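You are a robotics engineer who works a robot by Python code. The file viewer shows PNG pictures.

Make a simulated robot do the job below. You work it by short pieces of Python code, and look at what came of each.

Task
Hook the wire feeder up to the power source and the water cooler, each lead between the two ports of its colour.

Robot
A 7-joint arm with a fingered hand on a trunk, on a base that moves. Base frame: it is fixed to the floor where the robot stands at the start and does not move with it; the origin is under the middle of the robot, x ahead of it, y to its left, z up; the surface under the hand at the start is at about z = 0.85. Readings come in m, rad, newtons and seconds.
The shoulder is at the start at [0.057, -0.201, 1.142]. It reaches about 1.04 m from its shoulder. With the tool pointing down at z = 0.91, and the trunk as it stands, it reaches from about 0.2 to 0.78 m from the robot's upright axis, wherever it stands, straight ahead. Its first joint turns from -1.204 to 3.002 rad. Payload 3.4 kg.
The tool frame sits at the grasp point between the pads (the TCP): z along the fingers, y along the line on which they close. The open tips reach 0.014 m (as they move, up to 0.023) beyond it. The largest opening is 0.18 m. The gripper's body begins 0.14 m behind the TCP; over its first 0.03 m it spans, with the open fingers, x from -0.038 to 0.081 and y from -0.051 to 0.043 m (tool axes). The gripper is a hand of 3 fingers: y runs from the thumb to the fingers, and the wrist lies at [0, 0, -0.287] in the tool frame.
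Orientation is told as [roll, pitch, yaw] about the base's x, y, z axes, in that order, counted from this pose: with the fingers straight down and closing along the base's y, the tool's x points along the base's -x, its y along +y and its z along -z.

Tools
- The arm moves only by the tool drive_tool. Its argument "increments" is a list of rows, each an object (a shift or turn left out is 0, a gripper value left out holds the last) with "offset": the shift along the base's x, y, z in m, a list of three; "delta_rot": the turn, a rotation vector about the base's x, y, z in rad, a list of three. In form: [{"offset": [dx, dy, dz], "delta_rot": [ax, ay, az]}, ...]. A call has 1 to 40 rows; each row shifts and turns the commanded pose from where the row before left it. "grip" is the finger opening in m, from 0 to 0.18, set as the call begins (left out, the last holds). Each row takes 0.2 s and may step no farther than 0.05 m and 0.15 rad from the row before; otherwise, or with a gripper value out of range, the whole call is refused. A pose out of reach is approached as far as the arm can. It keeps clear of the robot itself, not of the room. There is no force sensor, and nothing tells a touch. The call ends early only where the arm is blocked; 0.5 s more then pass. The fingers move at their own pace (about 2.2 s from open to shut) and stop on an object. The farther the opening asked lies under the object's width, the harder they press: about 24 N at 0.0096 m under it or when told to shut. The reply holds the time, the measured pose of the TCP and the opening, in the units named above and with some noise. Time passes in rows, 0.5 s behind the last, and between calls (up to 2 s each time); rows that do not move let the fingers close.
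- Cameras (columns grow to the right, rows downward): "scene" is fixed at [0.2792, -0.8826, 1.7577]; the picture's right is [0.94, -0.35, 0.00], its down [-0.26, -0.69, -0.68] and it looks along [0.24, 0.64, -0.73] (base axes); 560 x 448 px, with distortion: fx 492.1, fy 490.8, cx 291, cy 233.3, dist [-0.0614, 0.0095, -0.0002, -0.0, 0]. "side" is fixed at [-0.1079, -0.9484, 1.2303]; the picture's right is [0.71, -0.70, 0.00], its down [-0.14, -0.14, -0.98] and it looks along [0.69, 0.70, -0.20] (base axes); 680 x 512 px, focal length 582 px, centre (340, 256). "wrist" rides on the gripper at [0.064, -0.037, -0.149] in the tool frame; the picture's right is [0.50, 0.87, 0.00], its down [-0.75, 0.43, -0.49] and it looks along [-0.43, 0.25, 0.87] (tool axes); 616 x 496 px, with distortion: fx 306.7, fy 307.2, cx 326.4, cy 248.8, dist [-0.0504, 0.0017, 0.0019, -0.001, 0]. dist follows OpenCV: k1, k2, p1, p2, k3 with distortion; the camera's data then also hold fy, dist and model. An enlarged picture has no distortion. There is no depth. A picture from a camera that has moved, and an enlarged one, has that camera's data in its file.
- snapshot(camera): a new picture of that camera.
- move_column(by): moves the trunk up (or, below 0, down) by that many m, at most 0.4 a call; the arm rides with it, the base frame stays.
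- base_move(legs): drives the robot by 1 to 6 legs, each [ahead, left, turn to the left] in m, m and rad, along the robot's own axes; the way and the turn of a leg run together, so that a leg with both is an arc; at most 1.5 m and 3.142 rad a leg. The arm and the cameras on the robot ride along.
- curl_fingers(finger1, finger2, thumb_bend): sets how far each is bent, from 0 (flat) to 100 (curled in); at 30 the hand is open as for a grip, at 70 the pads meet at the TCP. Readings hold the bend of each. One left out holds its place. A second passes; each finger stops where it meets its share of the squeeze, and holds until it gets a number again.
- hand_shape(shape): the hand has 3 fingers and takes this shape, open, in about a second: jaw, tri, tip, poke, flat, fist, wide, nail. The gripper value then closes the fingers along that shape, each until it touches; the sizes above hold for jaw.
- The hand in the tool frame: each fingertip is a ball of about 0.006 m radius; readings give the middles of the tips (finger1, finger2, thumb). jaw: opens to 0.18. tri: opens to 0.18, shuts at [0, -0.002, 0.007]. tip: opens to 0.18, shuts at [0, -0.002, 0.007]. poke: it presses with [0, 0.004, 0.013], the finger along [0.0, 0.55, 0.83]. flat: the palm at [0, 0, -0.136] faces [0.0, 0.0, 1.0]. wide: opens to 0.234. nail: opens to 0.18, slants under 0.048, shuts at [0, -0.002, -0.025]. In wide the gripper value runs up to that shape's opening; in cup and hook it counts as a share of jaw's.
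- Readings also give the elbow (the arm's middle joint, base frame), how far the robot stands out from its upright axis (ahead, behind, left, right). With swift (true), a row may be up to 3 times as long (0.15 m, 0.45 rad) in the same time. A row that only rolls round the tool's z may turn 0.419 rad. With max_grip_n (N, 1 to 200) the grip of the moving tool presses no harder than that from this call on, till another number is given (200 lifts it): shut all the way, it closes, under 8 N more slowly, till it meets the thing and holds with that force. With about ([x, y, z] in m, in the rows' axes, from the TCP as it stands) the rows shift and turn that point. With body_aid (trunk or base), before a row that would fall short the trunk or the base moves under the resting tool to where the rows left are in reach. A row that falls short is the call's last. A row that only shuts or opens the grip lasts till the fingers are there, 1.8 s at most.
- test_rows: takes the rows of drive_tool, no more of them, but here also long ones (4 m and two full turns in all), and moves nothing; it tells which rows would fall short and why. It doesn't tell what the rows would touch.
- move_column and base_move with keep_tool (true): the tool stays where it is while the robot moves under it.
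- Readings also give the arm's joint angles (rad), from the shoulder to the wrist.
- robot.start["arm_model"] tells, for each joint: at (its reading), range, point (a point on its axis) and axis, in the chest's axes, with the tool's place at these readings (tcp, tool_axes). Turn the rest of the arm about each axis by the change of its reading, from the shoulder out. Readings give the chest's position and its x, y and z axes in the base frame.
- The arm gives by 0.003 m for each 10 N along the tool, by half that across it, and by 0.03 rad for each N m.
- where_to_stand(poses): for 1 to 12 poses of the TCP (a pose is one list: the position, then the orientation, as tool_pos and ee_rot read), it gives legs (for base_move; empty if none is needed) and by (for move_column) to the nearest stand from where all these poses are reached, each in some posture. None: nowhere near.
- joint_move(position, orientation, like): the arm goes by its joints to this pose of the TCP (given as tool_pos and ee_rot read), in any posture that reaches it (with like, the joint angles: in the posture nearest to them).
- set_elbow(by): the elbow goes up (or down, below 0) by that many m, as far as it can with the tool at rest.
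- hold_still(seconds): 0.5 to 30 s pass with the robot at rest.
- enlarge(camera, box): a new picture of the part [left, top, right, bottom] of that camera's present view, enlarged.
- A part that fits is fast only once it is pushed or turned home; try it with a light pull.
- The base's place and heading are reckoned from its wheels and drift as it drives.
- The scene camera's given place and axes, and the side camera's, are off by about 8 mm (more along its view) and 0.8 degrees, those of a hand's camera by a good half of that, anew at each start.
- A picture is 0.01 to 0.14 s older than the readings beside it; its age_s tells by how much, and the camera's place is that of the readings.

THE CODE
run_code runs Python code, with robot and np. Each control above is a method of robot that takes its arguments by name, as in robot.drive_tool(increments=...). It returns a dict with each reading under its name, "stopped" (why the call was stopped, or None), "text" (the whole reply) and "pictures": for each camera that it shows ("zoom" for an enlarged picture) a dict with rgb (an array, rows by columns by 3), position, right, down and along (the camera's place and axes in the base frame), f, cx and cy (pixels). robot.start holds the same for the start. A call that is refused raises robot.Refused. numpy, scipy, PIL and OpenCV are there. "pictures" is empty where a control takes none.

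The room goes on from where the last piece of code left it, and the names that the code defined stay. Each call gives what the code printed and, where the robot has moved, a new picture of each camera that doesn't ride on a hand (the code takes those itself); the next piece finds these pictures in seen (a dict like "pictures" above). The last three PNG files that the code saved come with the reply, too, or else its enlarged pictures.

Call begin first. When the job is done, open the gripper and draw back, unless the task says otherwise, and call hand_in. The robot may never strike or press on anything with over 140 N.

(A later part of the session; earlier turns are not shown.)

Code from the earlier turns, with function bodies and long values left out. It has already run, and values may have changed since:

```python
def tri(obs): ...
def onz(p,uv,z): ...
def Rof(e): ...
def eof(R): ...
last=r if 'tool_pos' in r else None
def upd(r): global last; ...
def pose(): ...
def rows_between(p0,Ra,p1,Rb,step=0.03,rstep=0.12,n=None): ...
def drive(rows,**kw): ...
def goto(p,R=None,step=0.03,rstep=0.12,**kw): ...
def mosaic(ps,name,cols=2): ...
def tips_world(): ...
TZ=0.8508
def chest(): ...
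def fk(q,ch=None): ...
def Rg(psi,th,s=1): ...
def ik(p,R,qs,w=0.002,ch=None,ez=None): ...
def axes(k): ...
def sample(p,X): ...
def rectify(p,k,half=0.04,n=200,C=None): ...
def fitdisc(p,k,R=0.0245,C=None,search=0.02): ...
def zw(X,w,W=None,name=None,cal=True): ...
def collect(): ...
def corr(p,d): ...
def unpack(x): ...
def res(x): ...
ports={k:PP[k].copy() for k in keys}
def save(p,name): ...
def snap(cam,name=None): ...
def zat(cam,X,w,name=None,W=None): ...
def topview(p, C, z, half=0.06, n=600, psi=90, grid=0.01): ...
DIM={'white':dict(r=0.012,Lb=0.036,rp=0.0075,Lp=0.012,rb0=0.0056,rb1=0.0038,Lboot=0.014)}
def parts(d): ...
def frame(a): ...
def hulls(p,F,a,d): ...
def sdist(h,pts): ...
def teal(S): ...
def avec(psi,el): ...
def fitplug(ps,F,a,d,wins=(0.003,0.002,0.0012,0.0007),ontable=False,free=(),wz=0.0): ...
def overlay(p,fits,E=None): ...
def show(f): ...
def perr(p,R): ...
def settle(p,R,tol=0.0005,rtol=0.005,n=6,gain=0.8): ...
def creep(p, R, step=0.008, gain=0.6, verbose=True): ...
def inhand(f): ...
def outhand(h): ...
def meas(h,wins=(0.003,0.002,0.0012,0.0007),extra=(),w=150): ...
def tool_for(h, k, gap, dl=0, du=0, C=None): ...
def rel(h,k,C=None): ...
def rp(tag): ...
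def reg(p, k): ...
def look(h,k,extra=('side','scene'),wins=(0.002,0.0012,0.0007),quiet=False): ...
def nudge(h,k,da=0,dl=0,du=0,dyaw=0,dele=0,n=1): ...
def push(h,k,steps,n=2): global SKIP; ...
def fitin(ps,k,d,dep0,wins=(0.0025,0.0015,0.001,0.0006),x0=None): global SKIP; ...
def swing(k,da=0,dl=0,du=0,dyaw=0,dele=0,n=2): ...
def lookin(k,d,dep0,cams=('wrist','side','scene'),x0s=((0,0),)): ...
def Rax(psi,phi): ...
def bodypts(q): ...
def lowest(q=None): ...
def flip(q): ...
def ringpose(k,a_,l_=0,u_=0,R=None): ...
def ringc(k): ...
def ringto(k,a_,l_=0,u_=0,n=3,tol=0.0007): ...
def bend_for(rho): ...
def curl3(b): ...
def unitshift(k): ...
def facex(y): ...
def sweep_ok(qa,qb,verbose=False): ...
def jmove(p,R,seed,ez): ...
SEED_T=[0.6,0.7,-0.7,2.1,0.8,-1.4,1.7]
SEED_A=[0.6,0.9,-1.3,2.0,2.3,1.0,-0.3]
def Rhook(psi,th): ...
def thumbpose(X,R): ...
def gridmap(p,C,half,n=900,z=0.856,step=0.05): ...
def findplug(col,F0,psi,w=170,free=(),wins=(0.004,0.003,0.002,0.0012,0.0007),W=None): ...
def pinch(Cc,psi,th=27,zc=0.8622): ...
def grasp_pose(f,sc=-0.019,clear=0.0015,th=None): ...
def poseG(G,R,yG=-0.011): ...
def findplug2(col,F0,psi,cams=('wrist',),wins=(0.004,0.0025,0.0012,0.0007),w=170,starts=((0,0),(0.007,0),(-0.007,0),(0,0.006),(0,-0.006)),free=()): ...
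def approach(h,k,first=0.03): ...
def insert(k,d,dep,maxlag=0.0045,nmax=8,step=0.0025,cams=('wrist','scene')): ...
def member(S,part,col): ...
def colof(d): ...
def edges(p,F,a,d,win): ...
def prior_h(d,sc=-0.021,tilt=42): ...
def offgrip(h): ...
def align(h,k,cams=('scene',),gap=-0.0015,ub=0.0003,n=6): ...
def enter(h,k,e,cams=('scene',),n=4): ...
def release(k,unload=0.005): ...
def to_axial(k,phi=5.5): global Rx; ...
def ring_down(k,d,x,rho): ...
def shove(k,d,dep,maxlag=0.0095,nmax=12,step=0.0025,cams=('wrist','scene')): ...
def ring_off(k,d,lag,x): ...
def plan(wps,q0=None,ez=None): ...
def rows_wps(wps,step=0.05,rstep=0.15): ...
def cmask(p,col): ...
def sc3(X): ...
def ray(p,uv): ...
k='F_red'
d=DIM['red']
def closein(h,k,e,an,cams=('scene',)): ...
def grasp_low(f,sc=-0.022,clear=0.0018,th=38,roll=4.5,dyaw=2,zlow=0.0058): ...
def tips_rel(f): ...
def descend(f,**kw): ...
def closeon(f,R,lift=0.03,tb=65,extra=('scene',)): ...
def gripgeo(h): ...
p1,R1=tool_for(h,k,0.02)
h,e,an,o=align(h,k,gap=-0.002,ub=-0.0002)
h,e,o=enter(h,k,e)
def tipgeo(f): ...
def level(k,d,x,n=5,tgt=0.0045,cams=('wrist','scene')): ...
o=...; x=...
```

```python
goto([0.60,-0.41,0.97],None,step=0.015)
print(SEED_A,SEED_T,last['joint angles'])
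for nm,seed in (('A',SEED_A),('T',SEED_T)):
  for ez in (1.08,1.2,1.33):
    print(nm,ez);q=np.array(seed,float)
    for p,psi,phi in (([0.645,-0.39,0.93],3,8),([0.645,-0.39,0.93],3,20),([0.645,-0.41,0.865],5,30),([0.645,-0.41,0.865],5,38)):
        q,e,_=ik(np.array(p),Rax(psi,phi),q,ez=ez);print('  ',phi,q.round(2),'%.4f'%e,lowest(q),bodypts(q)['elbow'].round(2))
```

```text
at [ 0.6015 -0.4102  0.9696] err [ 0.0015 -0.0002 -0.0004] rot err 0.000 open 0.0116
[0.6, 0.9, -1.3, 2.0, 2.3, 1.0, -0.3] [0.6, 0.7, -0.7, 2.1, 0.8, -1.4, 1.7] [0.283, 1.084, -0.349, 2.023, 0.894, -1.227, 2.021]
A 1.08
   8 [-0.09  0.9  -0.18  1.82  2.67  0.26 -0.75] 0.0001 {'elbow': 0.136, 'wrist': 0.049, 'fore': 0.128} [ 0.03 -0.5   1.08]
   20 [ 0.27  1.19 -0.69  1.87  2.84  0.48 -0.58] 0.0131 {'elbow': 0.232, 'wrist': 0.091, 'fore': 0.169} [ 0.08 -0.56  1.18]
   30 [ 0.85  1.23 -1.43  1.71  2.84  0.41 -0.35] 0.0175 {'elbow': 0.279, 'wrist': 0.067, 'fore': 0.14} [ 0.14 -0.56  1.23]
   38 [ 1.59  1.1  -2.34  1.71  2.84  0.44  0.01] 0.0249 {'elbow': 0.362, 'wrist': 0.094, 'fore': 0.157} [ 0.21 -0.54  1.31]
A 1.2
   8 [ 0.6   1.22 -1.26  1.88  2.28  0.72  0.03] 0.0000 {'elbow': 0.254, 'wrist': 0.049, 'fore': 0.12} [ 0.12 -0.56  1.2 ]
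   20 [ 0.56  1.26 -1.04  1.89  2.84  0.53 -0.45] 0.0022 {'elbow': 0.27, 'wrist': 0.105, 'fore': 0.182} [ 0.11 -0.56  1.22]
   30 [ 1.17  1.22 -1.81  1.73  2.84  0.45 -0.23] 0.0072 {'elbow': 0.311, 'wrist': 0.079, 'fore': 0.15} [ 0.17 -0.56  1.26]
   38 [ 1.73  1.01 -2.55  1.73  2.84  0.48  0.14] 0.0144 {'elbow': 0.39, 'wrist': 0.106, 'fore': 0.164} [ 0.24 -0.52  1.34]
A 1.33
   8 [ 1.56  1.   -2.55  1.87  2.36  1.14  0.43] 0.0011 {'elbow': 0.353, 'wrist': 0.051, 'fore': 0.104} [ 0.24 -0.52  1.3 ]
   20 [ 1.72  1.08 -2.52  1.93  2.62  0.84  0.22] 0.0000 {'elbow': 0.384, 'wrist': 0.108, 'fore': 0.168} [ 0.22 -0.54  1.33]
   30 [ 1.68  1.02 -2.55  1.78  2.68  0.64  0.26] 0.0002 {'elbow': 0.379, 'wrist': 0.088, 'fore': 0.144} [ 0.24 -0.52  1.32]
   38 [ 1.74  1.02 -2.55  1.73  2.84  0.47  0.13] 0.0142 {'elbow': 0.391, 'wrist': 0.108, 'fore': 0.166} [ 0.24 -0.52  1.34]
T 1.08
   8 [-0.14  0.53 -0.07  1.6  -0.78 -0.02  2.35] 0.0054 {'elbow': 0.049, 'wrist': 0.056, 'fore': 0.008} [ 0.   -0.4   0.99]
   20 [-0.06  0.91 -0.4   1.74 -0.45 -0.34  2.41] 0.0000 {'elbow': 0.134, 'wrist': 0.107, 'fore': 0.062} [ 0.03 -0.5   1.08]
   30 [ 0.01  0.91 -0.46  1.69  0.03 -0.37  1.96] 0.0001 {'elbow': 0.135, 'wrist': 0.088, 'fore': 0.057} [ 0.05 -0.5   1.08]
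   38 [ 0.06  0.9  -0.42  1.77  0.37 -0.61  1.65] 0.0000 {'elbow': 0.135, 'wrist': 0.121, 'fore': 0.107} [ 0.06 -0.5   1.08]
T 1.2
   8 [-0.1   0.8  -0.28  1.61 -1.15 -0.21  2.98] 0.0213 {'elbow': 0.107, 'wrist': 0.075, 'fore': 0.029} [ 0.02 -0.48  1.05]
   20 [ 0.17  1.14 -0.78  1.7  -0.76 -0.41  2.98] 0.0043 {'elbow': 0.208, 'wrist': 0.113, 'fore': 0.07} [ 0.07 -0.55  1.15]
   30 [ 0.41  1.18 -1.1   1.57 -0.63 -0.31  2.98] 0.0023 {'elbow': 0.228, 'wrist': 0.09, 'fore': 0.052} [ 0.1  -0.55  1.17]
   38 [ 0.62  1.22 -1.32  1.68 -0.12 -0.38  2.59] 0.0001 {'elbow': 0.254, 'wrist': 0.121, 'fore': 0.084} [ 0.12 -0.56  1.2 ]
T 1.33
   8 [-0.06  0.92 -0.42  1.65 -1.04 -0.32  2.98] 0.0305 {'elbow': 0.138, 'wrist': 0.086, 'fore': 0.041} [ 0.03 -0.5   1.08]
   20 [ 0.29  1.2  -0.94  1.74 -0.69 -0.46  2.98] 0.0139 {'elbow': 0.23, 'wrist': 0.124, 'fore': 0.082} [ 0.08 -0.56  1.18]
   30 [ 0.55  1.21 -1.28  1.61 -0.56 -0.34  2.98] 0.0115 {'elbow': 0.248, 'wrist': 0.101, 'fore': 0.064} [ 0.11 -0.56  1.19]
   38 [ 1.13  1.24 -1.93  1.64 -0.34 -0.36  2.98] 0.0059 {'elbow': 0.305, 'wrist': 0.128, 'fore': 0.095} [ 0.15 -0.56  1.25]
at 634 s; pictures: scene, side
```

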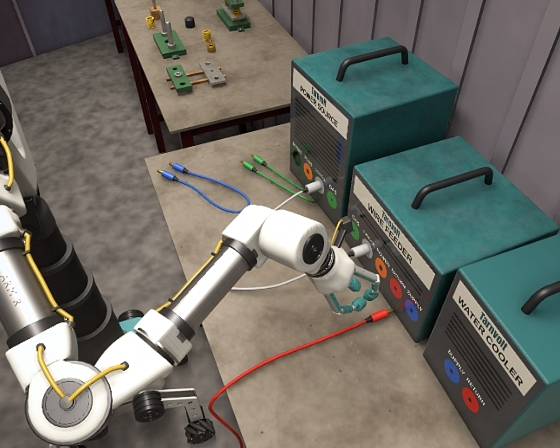

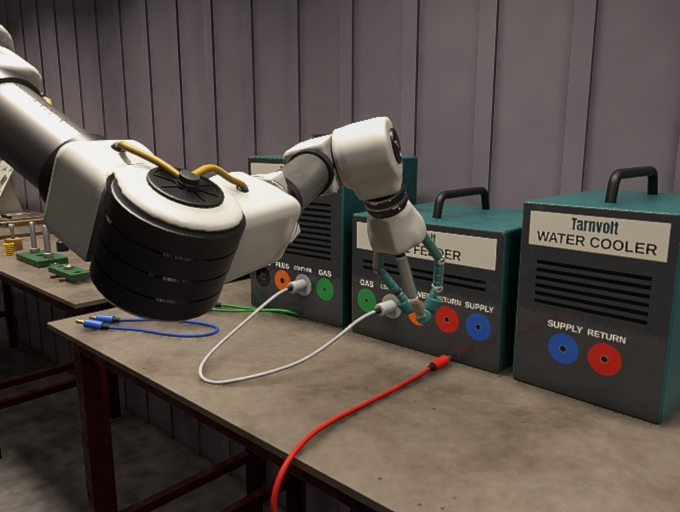

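```python
ph=np.array([0.56,-0.42,1.05]);goto(ph,None)
curl3(64)
jmove(ph,Rax(5,18),np.array([1.5,1.1,-2.3,1.9,2.55,0.85,0.2]),1.33)
goto([0.62,-0.425,0.93],Rax(5,27),step=0.015);print(last['joint angles'],last['elbow'],lowest())
W=snap('wrist')
f,o=findplug2('red',(0.678,-0.418),3,cams=('scene','side','wrist'),w=190)
mosaic(o+[W],'m.png')
```

```text
at [ 0.5594 -0.4215  1.0489] err [-0.0006 -0.0015 -0.0011] rot err 0.002 open 0.0116
jmove to [ 0.71  1.66 -1.16  2.23  2.84  0.52 -0.27] ik 0.0022 clear table 0.143 faces 0.115
[0.5589, -0.4201, 1.0509] [0.632, 1.684, -1.075, 2.253, 2.854, 0.527, -0.264] [0.0253, -0.5852, 1.347]
at [ 0.6213 -0.4259  0.9277] err [ 0.0013 -0.0009 -0.0023] rot err 0.004 open 0.0196
[1.107, 1.356, -1.681, 1.861, 2.892, 0.436, -0.328] [0.1193, -0.5672, 1.2996] {'elbow': 0.353, 'wrist': 0.141, 'fore': 0.214}
F [ 0.6753 -0.4029  0.8596] psi 18.8 el -0.0 n [56, 81, 7] med 0.04 {'r': 0.0088, 'Lb': 0.0364, 'rp': 0.0042, 'Lp': 0.0178, 'rb0': 0.0065, 'rb1': 0.0045, 'Lboot': 0.0133, 'id': 2.0}
at 643 s; pictures: scene, side, m.png
```

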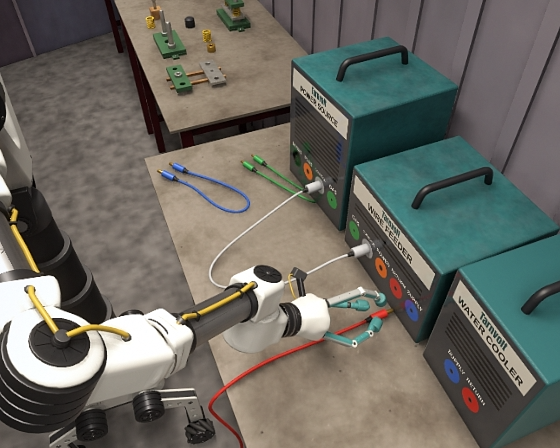

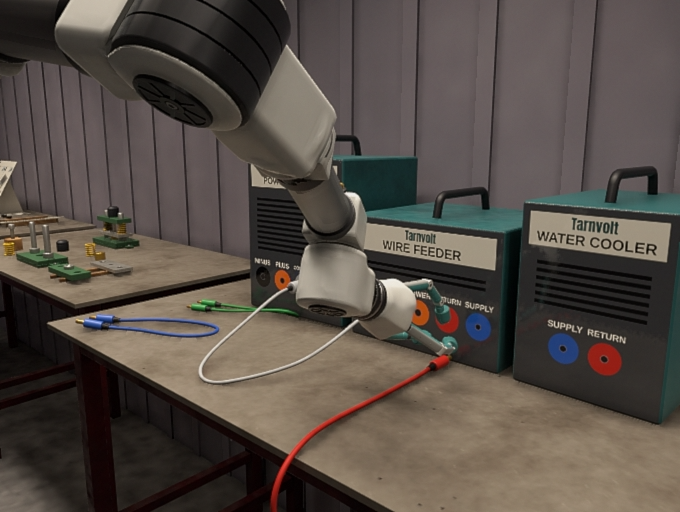

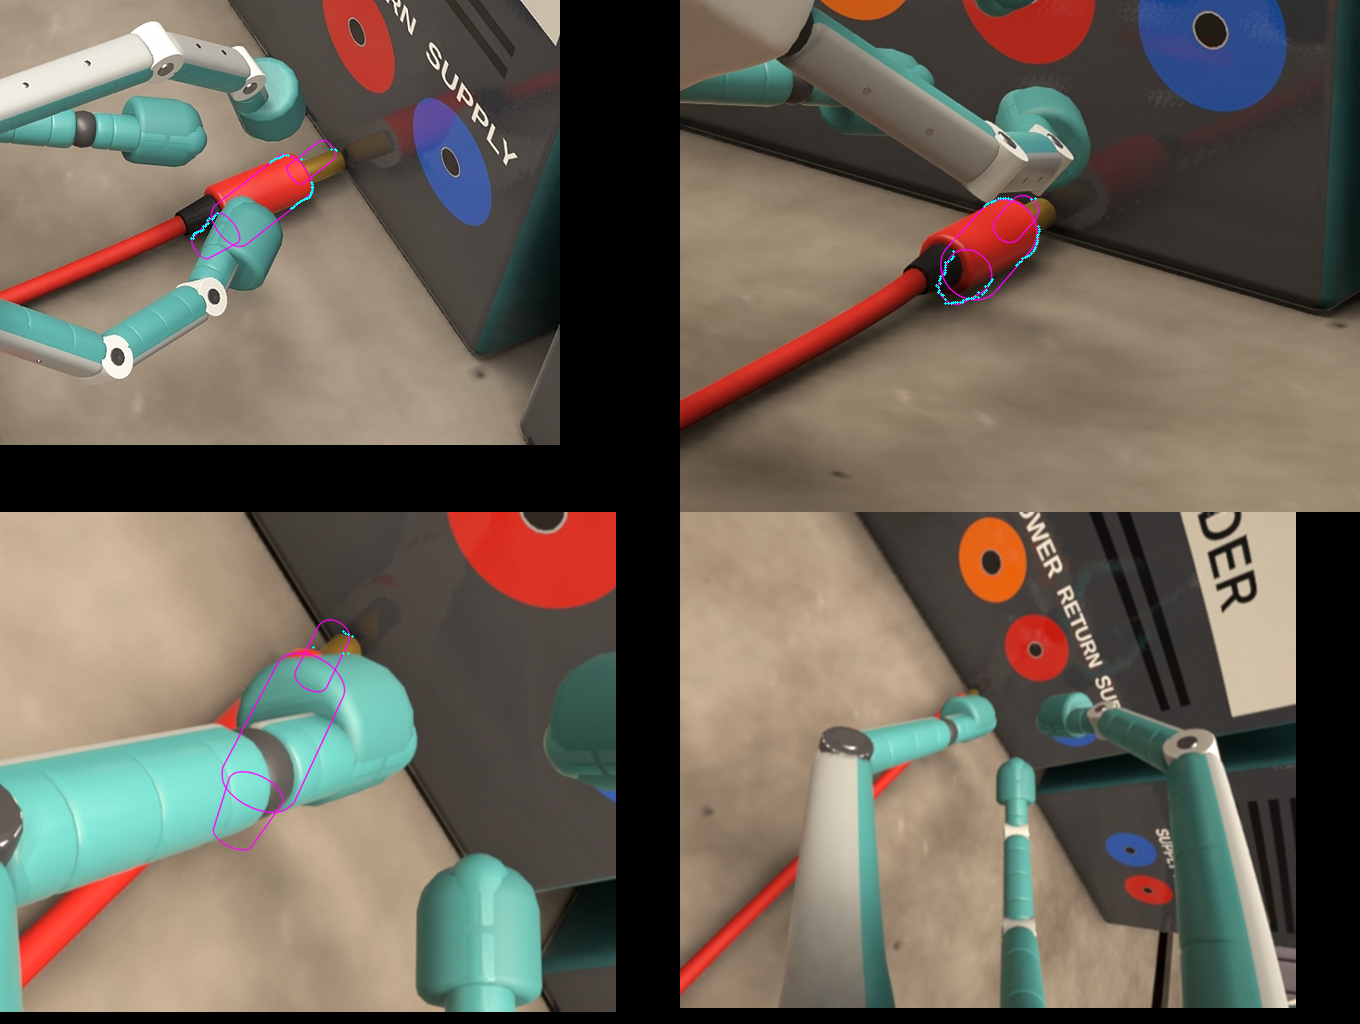

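```python
upd(robot.move_column(by=0.09,keep_tool=True));print(last['tool_pos'],last['joint angles'],last['elbow'],last['chest position'],last['trunk travel left (down, up)'])
goto([0.625,-0.407,0.91],Rax(4,27),step=0.015);print(last['joint angles'],last['elbow'],lowest())
f,o=findplug2('red',(0.676,-0.404),3,cams=('scene','side','wrist'),w=190,starts=((0,0),(0,0.003),(0,-0.003)))
mosaic(o,'m.png')
```

```text
[0.6218, -0.4256, 0.9284] [0.956, 1.218, -1.703, 1.721, 2.559, 0.501, -0.021] [0.1506, -0.5517, 1.3383] [0.0018, -0.0089, 1.4352] [-0.542, 0.0]
at [ 0.625  -0.407   0.9087] err [ 0.      0.     -0.0013] rot err 0.004 open 0.0196
[0.929, 1.157, -1.703, 1.702, 2.578, 0.567, -0.028] [0.1659, -0.5406, 1.3218] {'elbow': 0.374, 'wrist': 0.121, 'fore': 0.187}
F [ 0.6763 -0.404   0.8597] psi 4.2 el -0.0 n [139, 132, 131] med 0.08 {'r': 0.0088, 'Lb': 0.0364, 'rp': 0.0042, 'Lp': 0.0178, 'rb0': 0.0065, 'rb1': 0.0045, 'Lboot': 0.0133, 'id': 2.0}
at 646 s; pictures: scene, side, m.png
```

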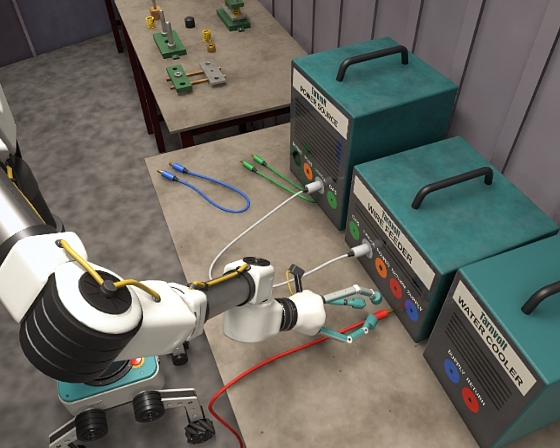

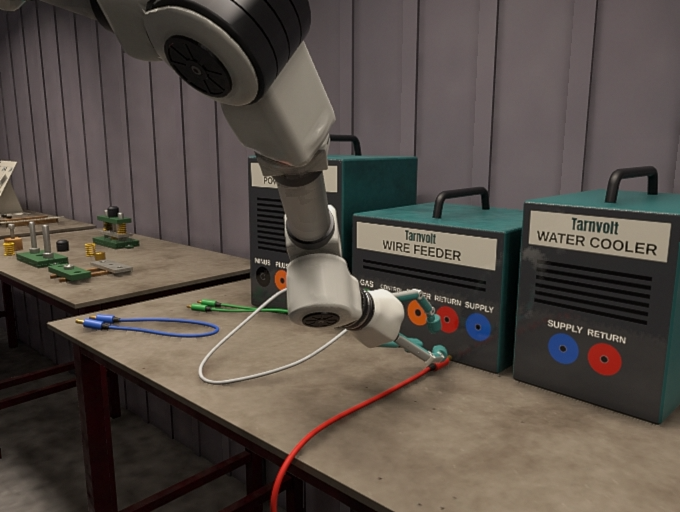

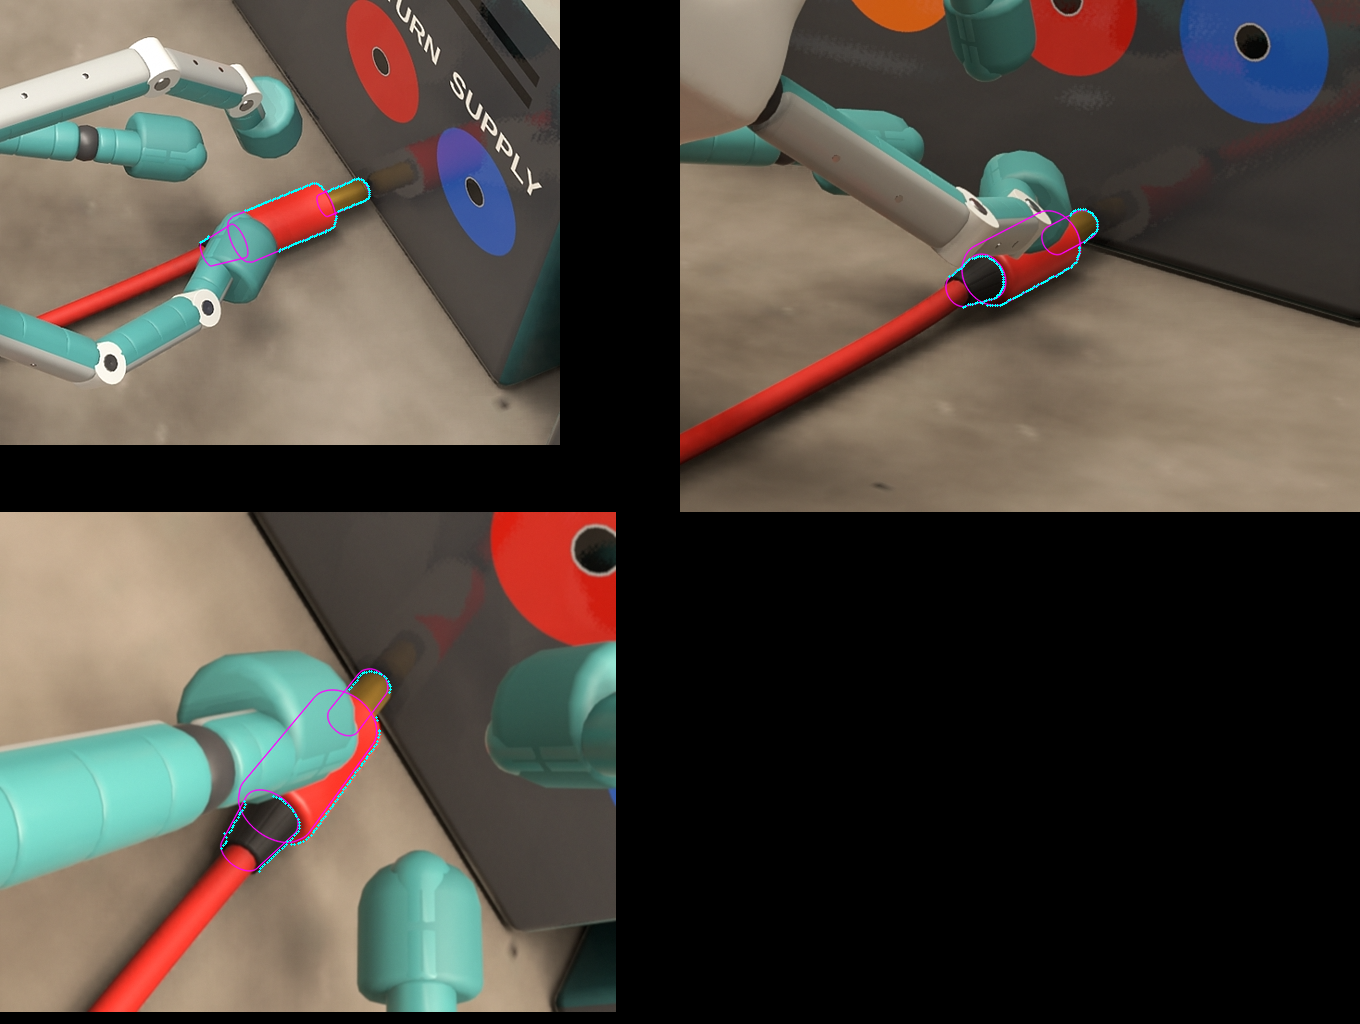

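```python
def cradle_pose(f,sc=-0.025,phi=27,zlow=0.0056):
    ft=np.array(last['fingertips']);a=avec(np.radians(f['psi']),0);R=Rax(f['psi'],phi)
    T=ft@R.T;m=T[1:].mean(0);p=f['F']+sc*a-m;p[2]=TZ+zlow-m[2]
    return p,R
def cradle_down(f,**kw):
    pg,R=cradle_pose(f,**kw)
    goto(pg+[0,0,0.024],R,step=0.012)
    ok=creep(pg,R,step=0.006,verbose=False);print(ok,tips_rel(f))
    e,w=perr(pg,R)
    if np.linalg.norm(e)>0.0012: settle(pg,R,tol=0.001,n=1,gain=0.6)
    print('tips a,l,u',tips_rel(f),last['fingertips'],lowest())
    return pg,R
print(last['fingertips'])
pg,R=cradle_down(f)
C=f['F']-0.02*f['a'];mosaic([zat('wrist',C,200),zat('side',C,114),zat('scene',C,94)],'m.png')
```

```text
[[0.0168, 0.0102, 0.0068], [-0.0169, 0.0104, 0.0068], [-0.0001, -0.0203, 0.0074]]
at [ 0.6486 -0.4072  0.8932] err [-0.0009 -0.0012  0.0008] rot err 0.008 open 0.0196
True [[-12.1, -0.3, 23.1], [-24.8, -16.4, -2.2], [-24.6, 16.6, -3.1]]
tips a,l,u [[-12.1, -0.3, 23.1], [-24.8, -16.4, -2.2], [-24.6, 16.6, -3.1]] [[0.0168, 0.0102, 0.0068], [-0.0158, 0.0101, 0.0072], [0.0, -0.0189, 0.0076]] {'elbow': 0.344, 'wrist': 0.083, 'fore': 0.147}
at 651 s; pictures: scene, side, m.png
```

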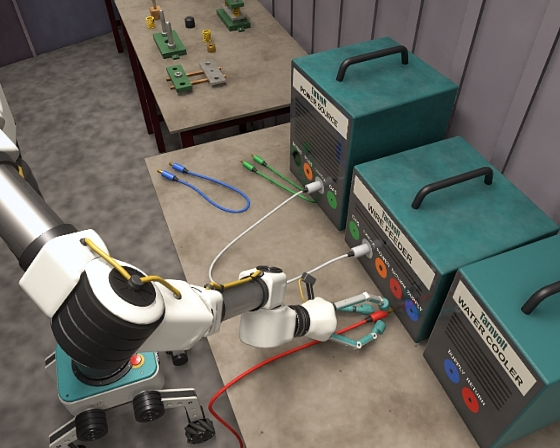

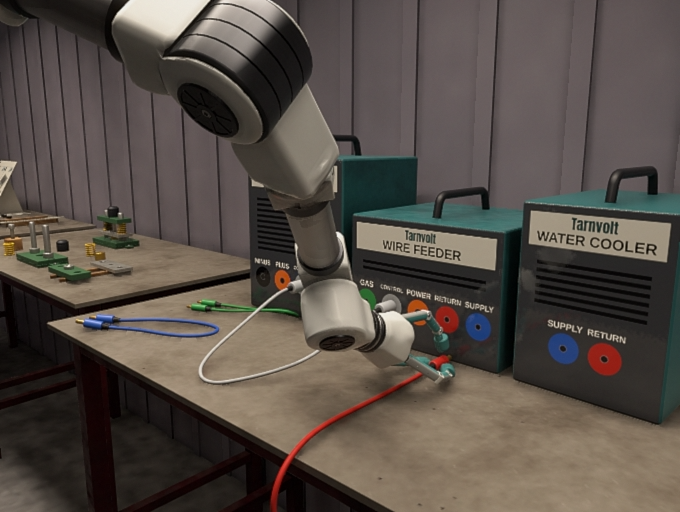

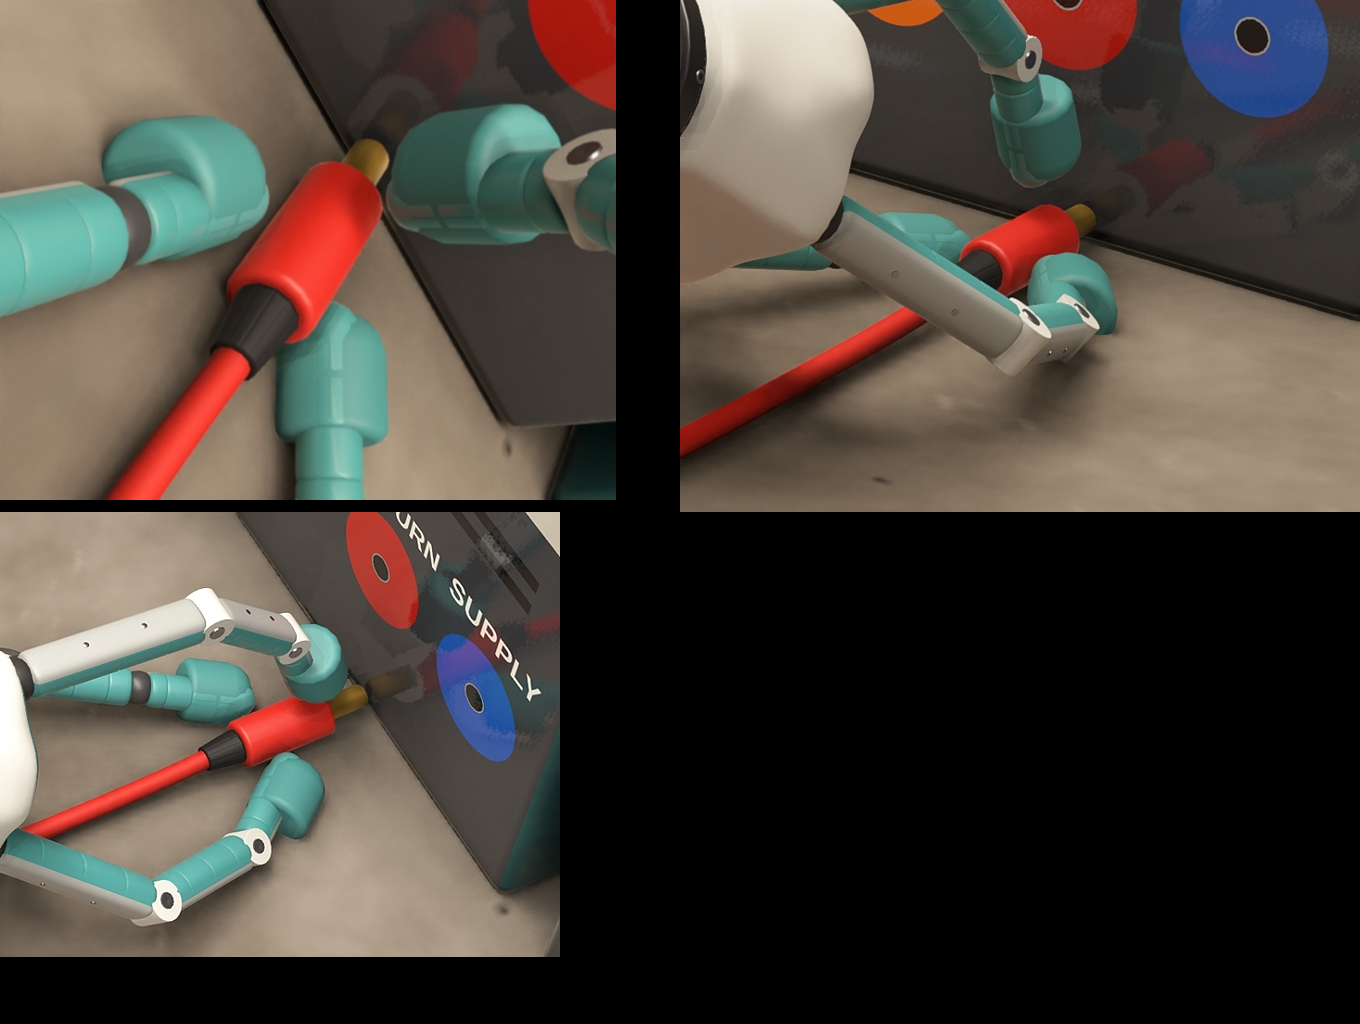

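```python
upd(robot.curl_fingers(finger2=65.7,thumb_bend=65.7));print(last['fingertips'],tips_rel(f))
drive([{'offset':[-0.0005,0,-0.0008]}]*2);print(tips_rel(f))
upd(robot.curl_fingers(finger2=68,thumb_bend=68));print(last['fingertips'],last['bend'],tips_rel(f))
h=inhand(f)
drive([{'offset':[-0.002,0,0.004]}]*4)
def gripgeo(h):
    ft=np.array(last['fingertips']);p,R=pose();a=R@h['a'];l_=np.cross([0,0,1.],a);l_/=np.linalg.norm(l_);n=np.cross(a,l_)
    v=(ft-h['F'])@R.T@np.array([a,l_,n]).T*1000;print('  tips in plug frame',v.round(1).tolist(),'angles',np.degrees(np.arctan2(v[:,2],abs(v[:,1]))).round(0),'dist',np.hypot(v[:,1],v[:,2]).round(1));return v
def meas2(h,extra=('scene','side'),wins=(0.004,0.003,0.002,0.0012,0.0007),w=170):
    F,a=outhand(h);ps=[zat('wrist',F-0.016*a,w)]+[zat(c,F-0.016*a,{'side':114,'scene':94}[c]) for c in extra]
    f=fitplug(ps,F,a,h['d'],wins=wins);h2=inhand(f)
    print('plug F',f['F'],'psi %.1f el %.1f'%(f['psi'],f['el']),'n',f['n'],'med %.2f'%f['med'],'beta %.1f'%np.degrees(np.arccos(h2['a'][2])));gripgeo(h2)
    return h2,f,[overlay(p,[f],e) for p,e in zip(ps,f['E'])]
h,f2,o=meas2(h);print(last['fingertips'])
mosaic(o,'m.png')
```

```text
[[0.0168, 0.0102, 0.0068], [-0.0159, 0.0092, 0.0072], [0.0001, -0.0154, 0.0085]] [[-14.1, 1.3, 23.6], [-27.1, -14.2, -2.2], [-25.2, 15.1, -1.4]]
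[[-14.4, -0.9, 23.6], [-28.7, -14.6, -1.5], [-25.1, 13.9, -2.3]]
[[0.0168, 0.0102, 0.0068], [-0.0116, 0.0112, 0.01], [0.0007, -0.0116, 0.0061]] [64.0, 65.0, 67.0] [[-12.8, 0.9, 21.5], [-21.1, -14.2, -1.3], [-24.8, 11.7, -0.3]]
plug F [ 0.664  -0.4111  0.872 ] psi 3.1 el -0.6 n [142, 179, 141] med 0.17 beta 26.7
  tips in plug frame [[-8.6, 6.6, 23.5], [-22.0, -3.8, -13.8], [-22.0, 9.4, 6.1]] angles [ 74. -75.  33.] dist [24.4 14.3 11.2]
[[0.0168, 0.0102, 0.0068], [-0.0224, -0.0007, 0.0114], [-0.0003, -0.0032, 0.0027]]
at 656 s; pictures: scene, side, m.png
```

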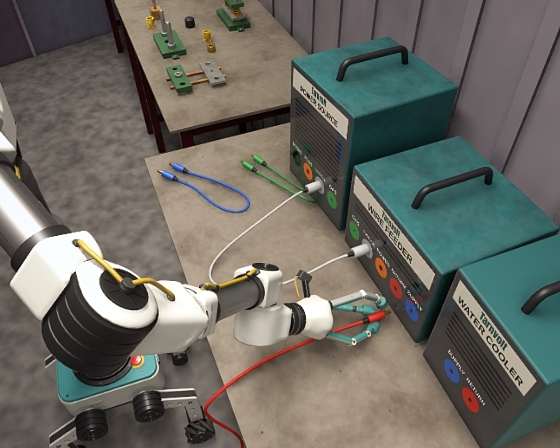

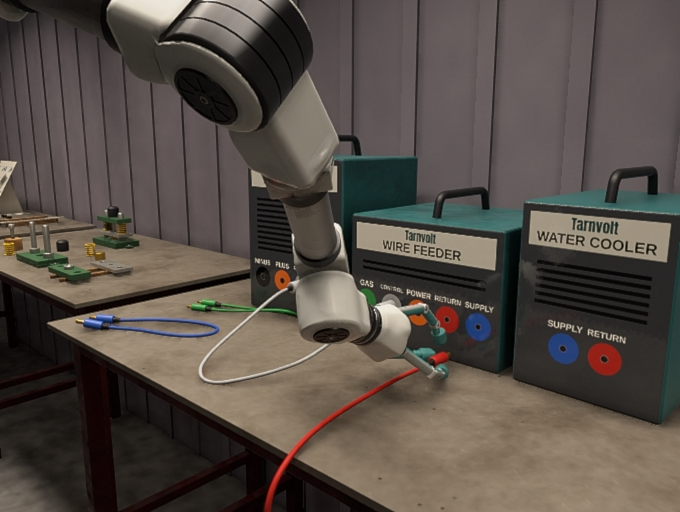

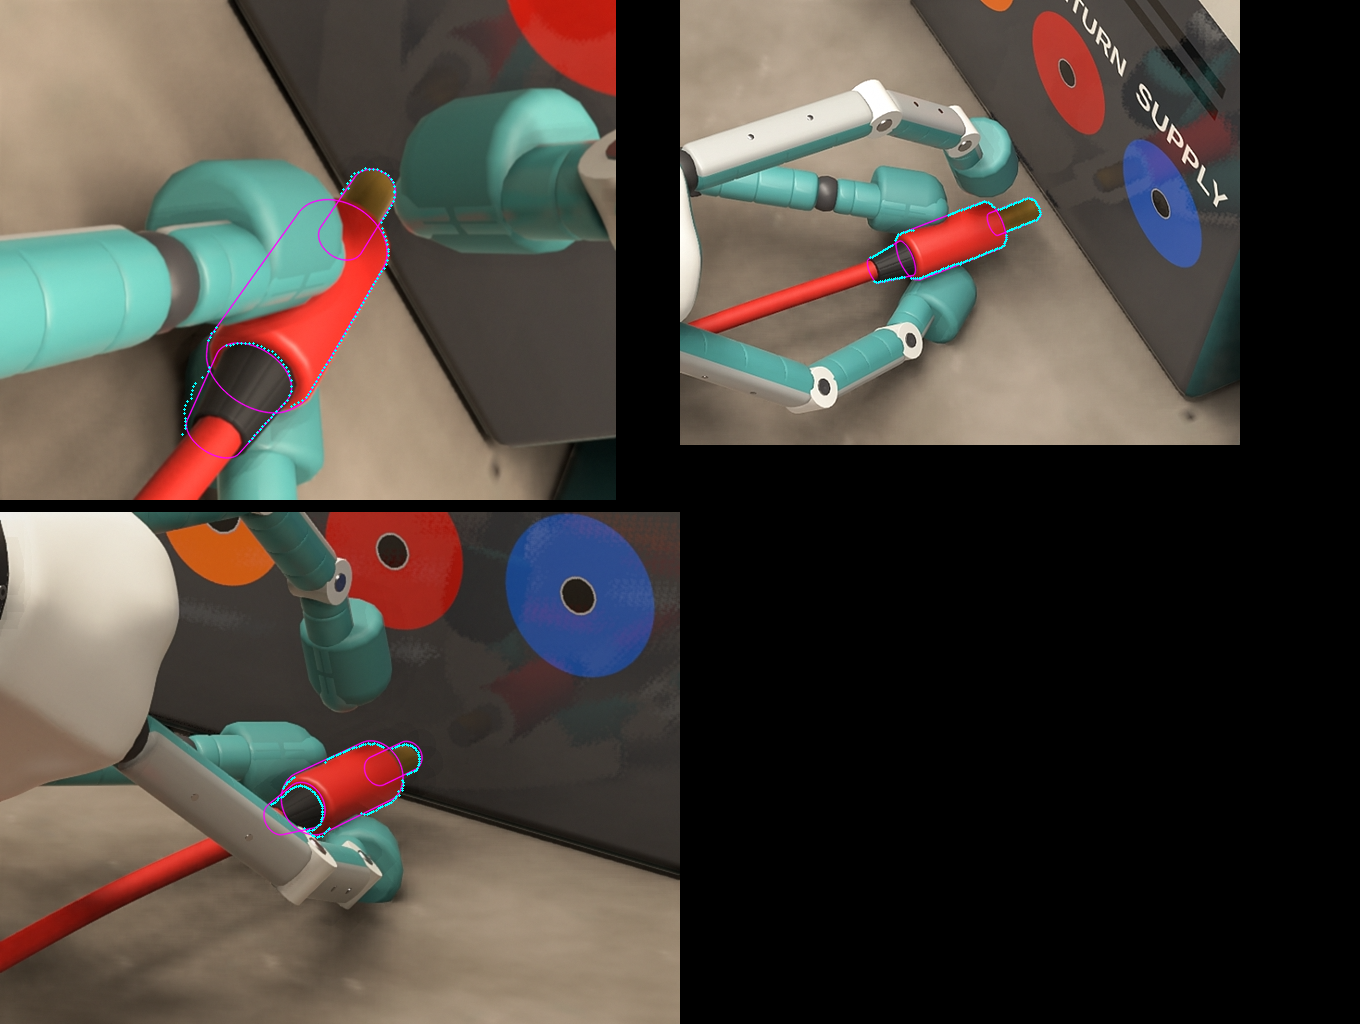

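```python
p,_=pose();drive([{'offset':[0.001,0,-0.003]}]*3)
upd(robot.curl_fingers(finger2=66,thumb_bend=65.5));print(last['fingertips'],tips_rel(f))
upd(robot.curl_fingers(finger2=63.5,thumb_bend=63.5));print(last['fingertips'],tips_rel(f))
f,o=findplug2('red',(0.668,-0.409),3,cams=('scene','side','wrist'),w=190,starts=((0,0),(0,0.004),(0,-0.004),(0.004,0),(-0.004,0)))
print(tips_rel(f));mosaic(o,'m.png')
```

```text
[[0.017, 0.0108, 0.0067], [-0.013, 0.0082, 0.0083], [-0.0001, -0.0178, 0.0074]] [[-17.2, -0.3, 28.3], [-28.3, -13.0, 3.3], [-29.8, 15.9, 2.1]]
[[0.017, 0.0108, 0.0067], [-0.0193, 0.0105, 0.0083], [0.0, -0.0227, 0.0068]] [[-17.3, -0.4, 28.2], [-30.4, -18.3, -0.6], [-31.5, 20.2, 0.2]]
F [ 0.6653 -0.401   0.8596] psi 1.6 el -0.0 n [69, 14, 91] med 0.07 {'r': 0.0088, 'Lb': 0.0364, 'rp': 0.0042, 'Lp': 0.0178, 'rb0': 0.0065, 'rb1': 0.0045, 'Lboot': 0.0133, 'id': 2.0}
[[-6.4, -4.6, 28.2], [-18.7, -23.0, -0.6], [-21.5, 15.4, 0.2]]
at 660 s; pictures: scene, side, m.png
```

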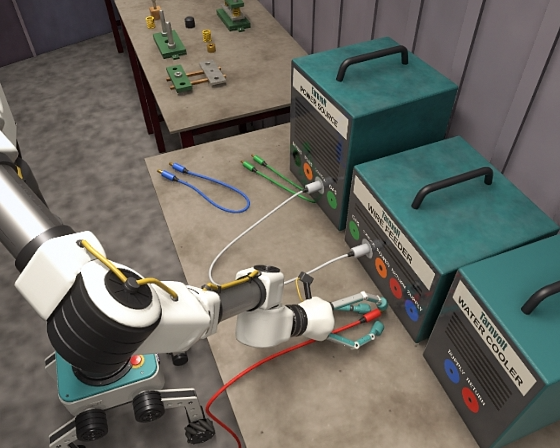

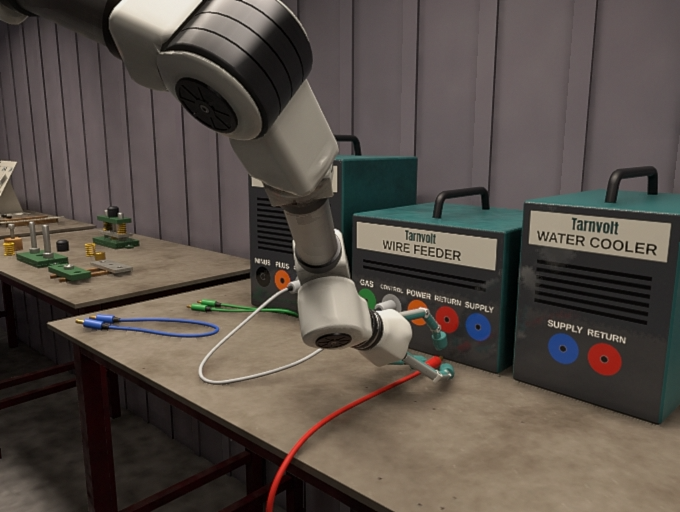

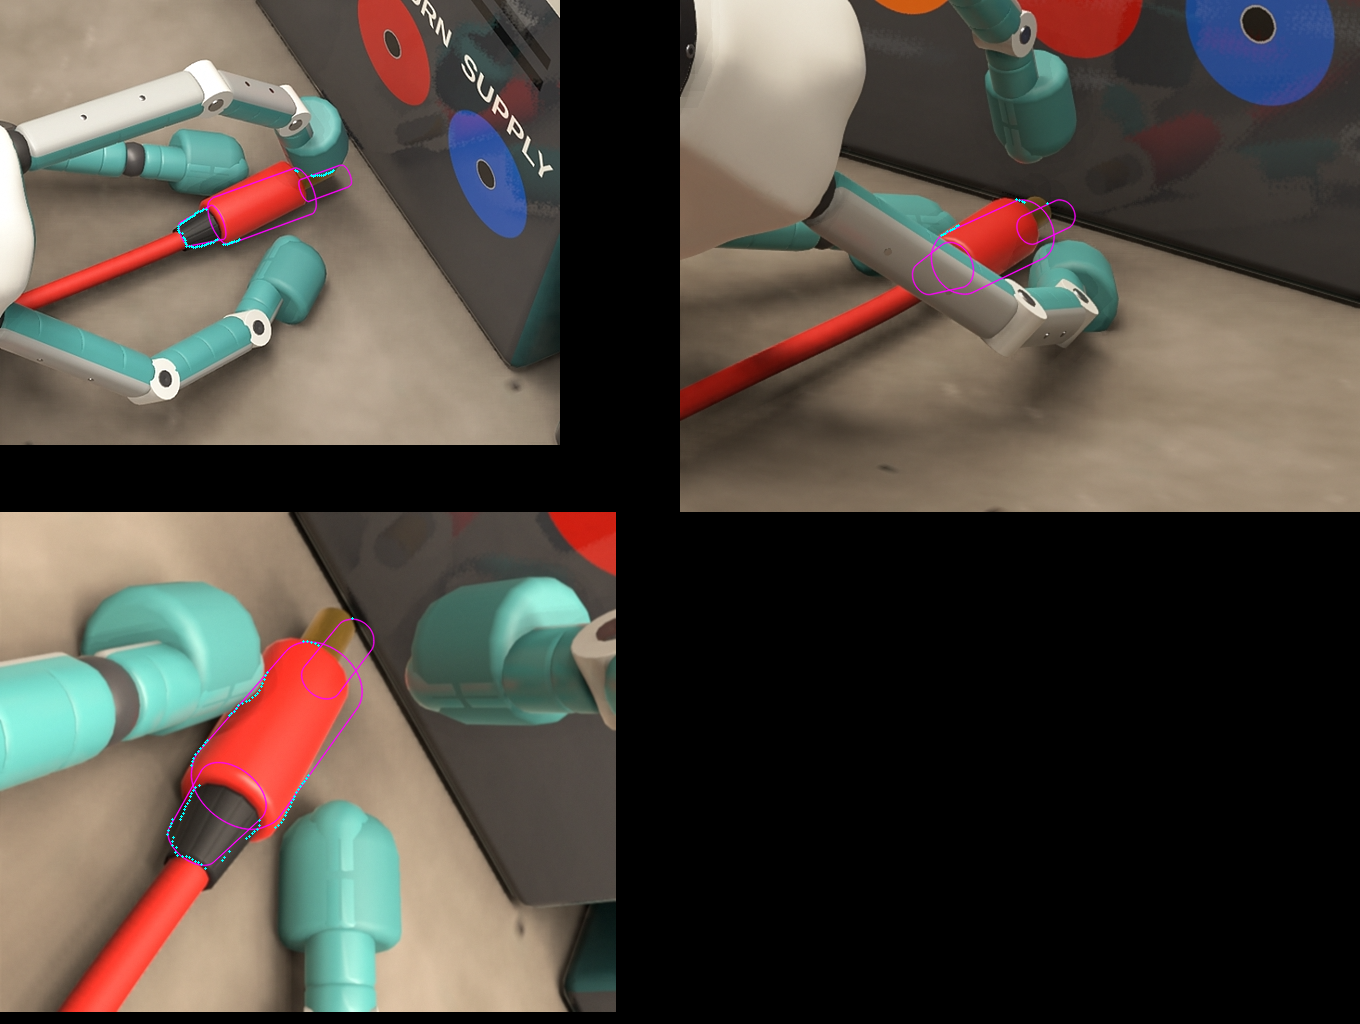

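```python
def refit(col,F0,psi,cams=('scene','side','wrist'),ontable=False,w=190,offs=((0,0,0),(0.004,0,0),(-0.004,0,0),(0,0.003,0),(0,-0.003,0)),dps=(0,),ps=None):
    d=DIM[col];F0=np.array(F0,float);a=avec(np.radians(psi),0)
    if ps is None: ps=[zat(c,F0-0.018*a,{'side':114,'scene':94,'wrist':w}[c]) for c in cams]
    best=None
    for dp in dps:
      for of in offs:
        try: f=fitplug(ps,F0+np.array(of),avec(np.radians(psi+dp),0),d,ontable=ontable,wins=(0.004,0.0025,0.0012,0.0007))
        except Exception as ex: continue
        if best is None or sum(f['n'])>sum(best['n']): best=f
    f=best;print('F',f['F'],'psi %.1f el %.1f'%(f['psi'],f['el']),f['n'],'%.2f'%f['med'])
    return f,[overlay(p,[f],e) for p,e in zip(ps,f['E'])]
f,o=refit('red',(0.662,-0.399,0.861),8,offs=((0,0,0),(-0.003,0,0.002)),dps=(0,5))
print(tips_rel(f));mosaic(o,'m.png')
```

```text
F [ 0.6612 -0.3977  0.8602] psi 8.5 el 0.5 [162, 87, 198] 0.15
[[-3.3, -7.6, 28.2], [-17.7, -24.4, -0.6], [-15.9, 14.0, 0.2]]
at 660 s; pictures: m.png
```

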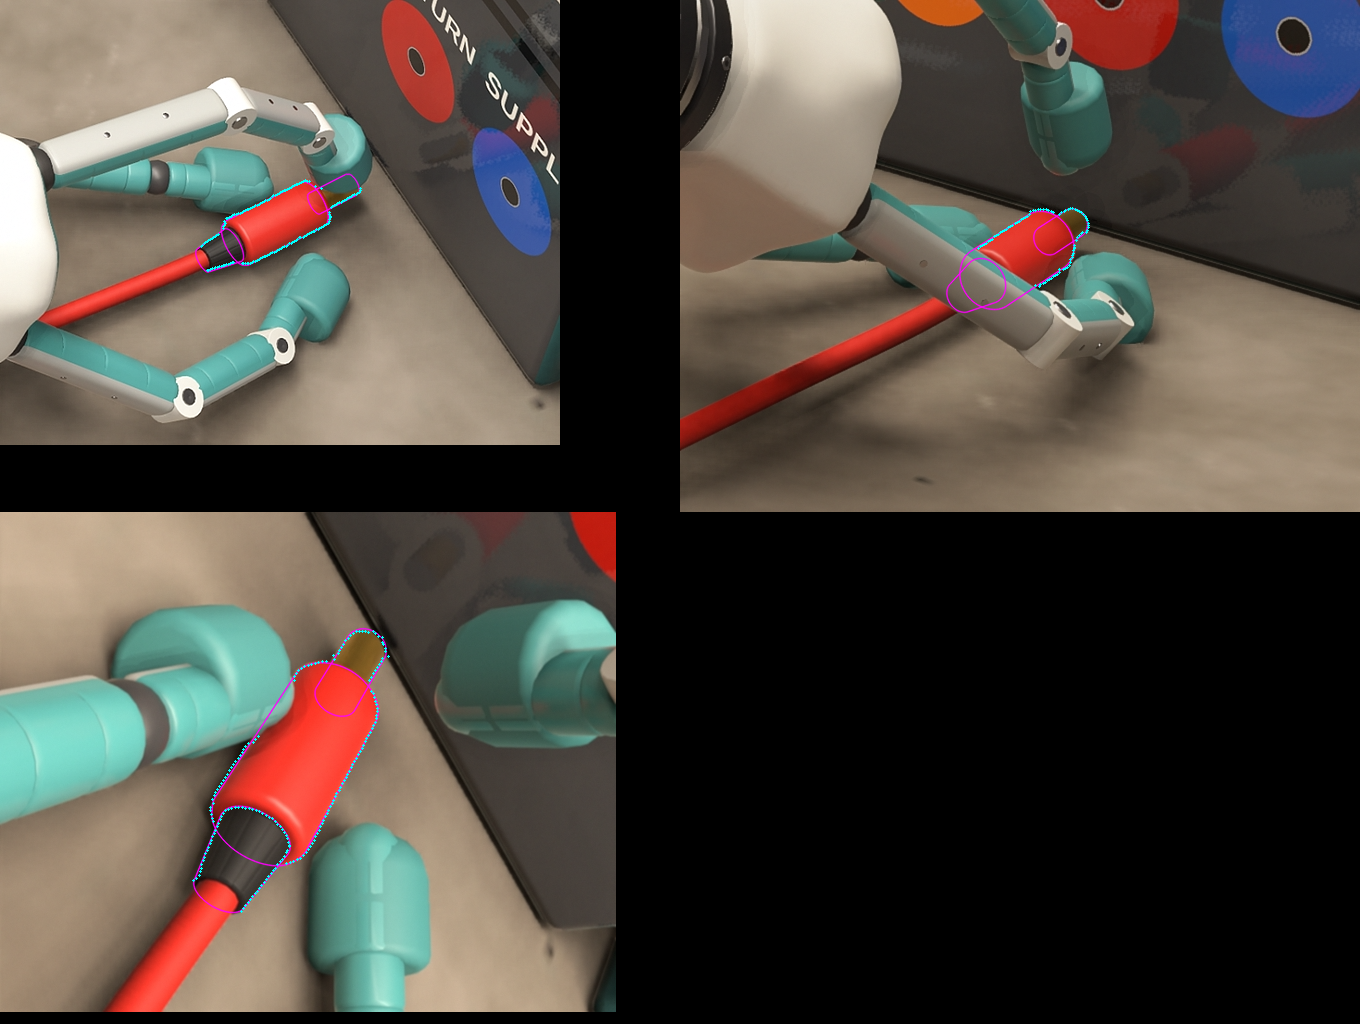

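```python
f['psi']=7.0;f['a']=avec(np.radians(7.0),0)
pg,R=cradle_pose(f,sc=-0.024);a=f['a'];l_=np.array([-a[1],a[0],0]);pg=pg-0.0015*l_
creep(pg+[0,0,0.0025],R,step=0.005,verbose=False);creep(pg,R,step=0.005,verbose=False);print(tips_rel(f))
upd(robot.curl_fingers(finger2=64.8,thumb_bend=64.8));print(tips_rel(f))
f,o=refit('red',f['F'],f['psi'],offs=((0,0,0),(0,-0.002,0)));print(tips_rel(f),last['fingertips']);mosaic(o,'m.png')
```

```text
[[-10.2, -3.4, 25.6], [-24.0, -21.4, -2.5], [-23.2, 17.2, -2.0]]
[[-9.4, -4.4, 24.8], [-22.4, -21.2, -2.4], [-22.5, 12.9, -1.9]]
F [ 0.6621 -0.3973  0.8601] psi 8.4 el 0.5 [165, 120, 194] 0.16
[[-10.4, -4.4, 24.8], [-23.8, -20.8, -2.4], [-23.0, 13.2, -1.9]] [[0.017, 0.0108, 0.0067], [-0.0175, 0.0103, 0.0077], [-0.0002, -0.019, 0.0071]]
at 664 s; pictures: scene, side, m.png
```

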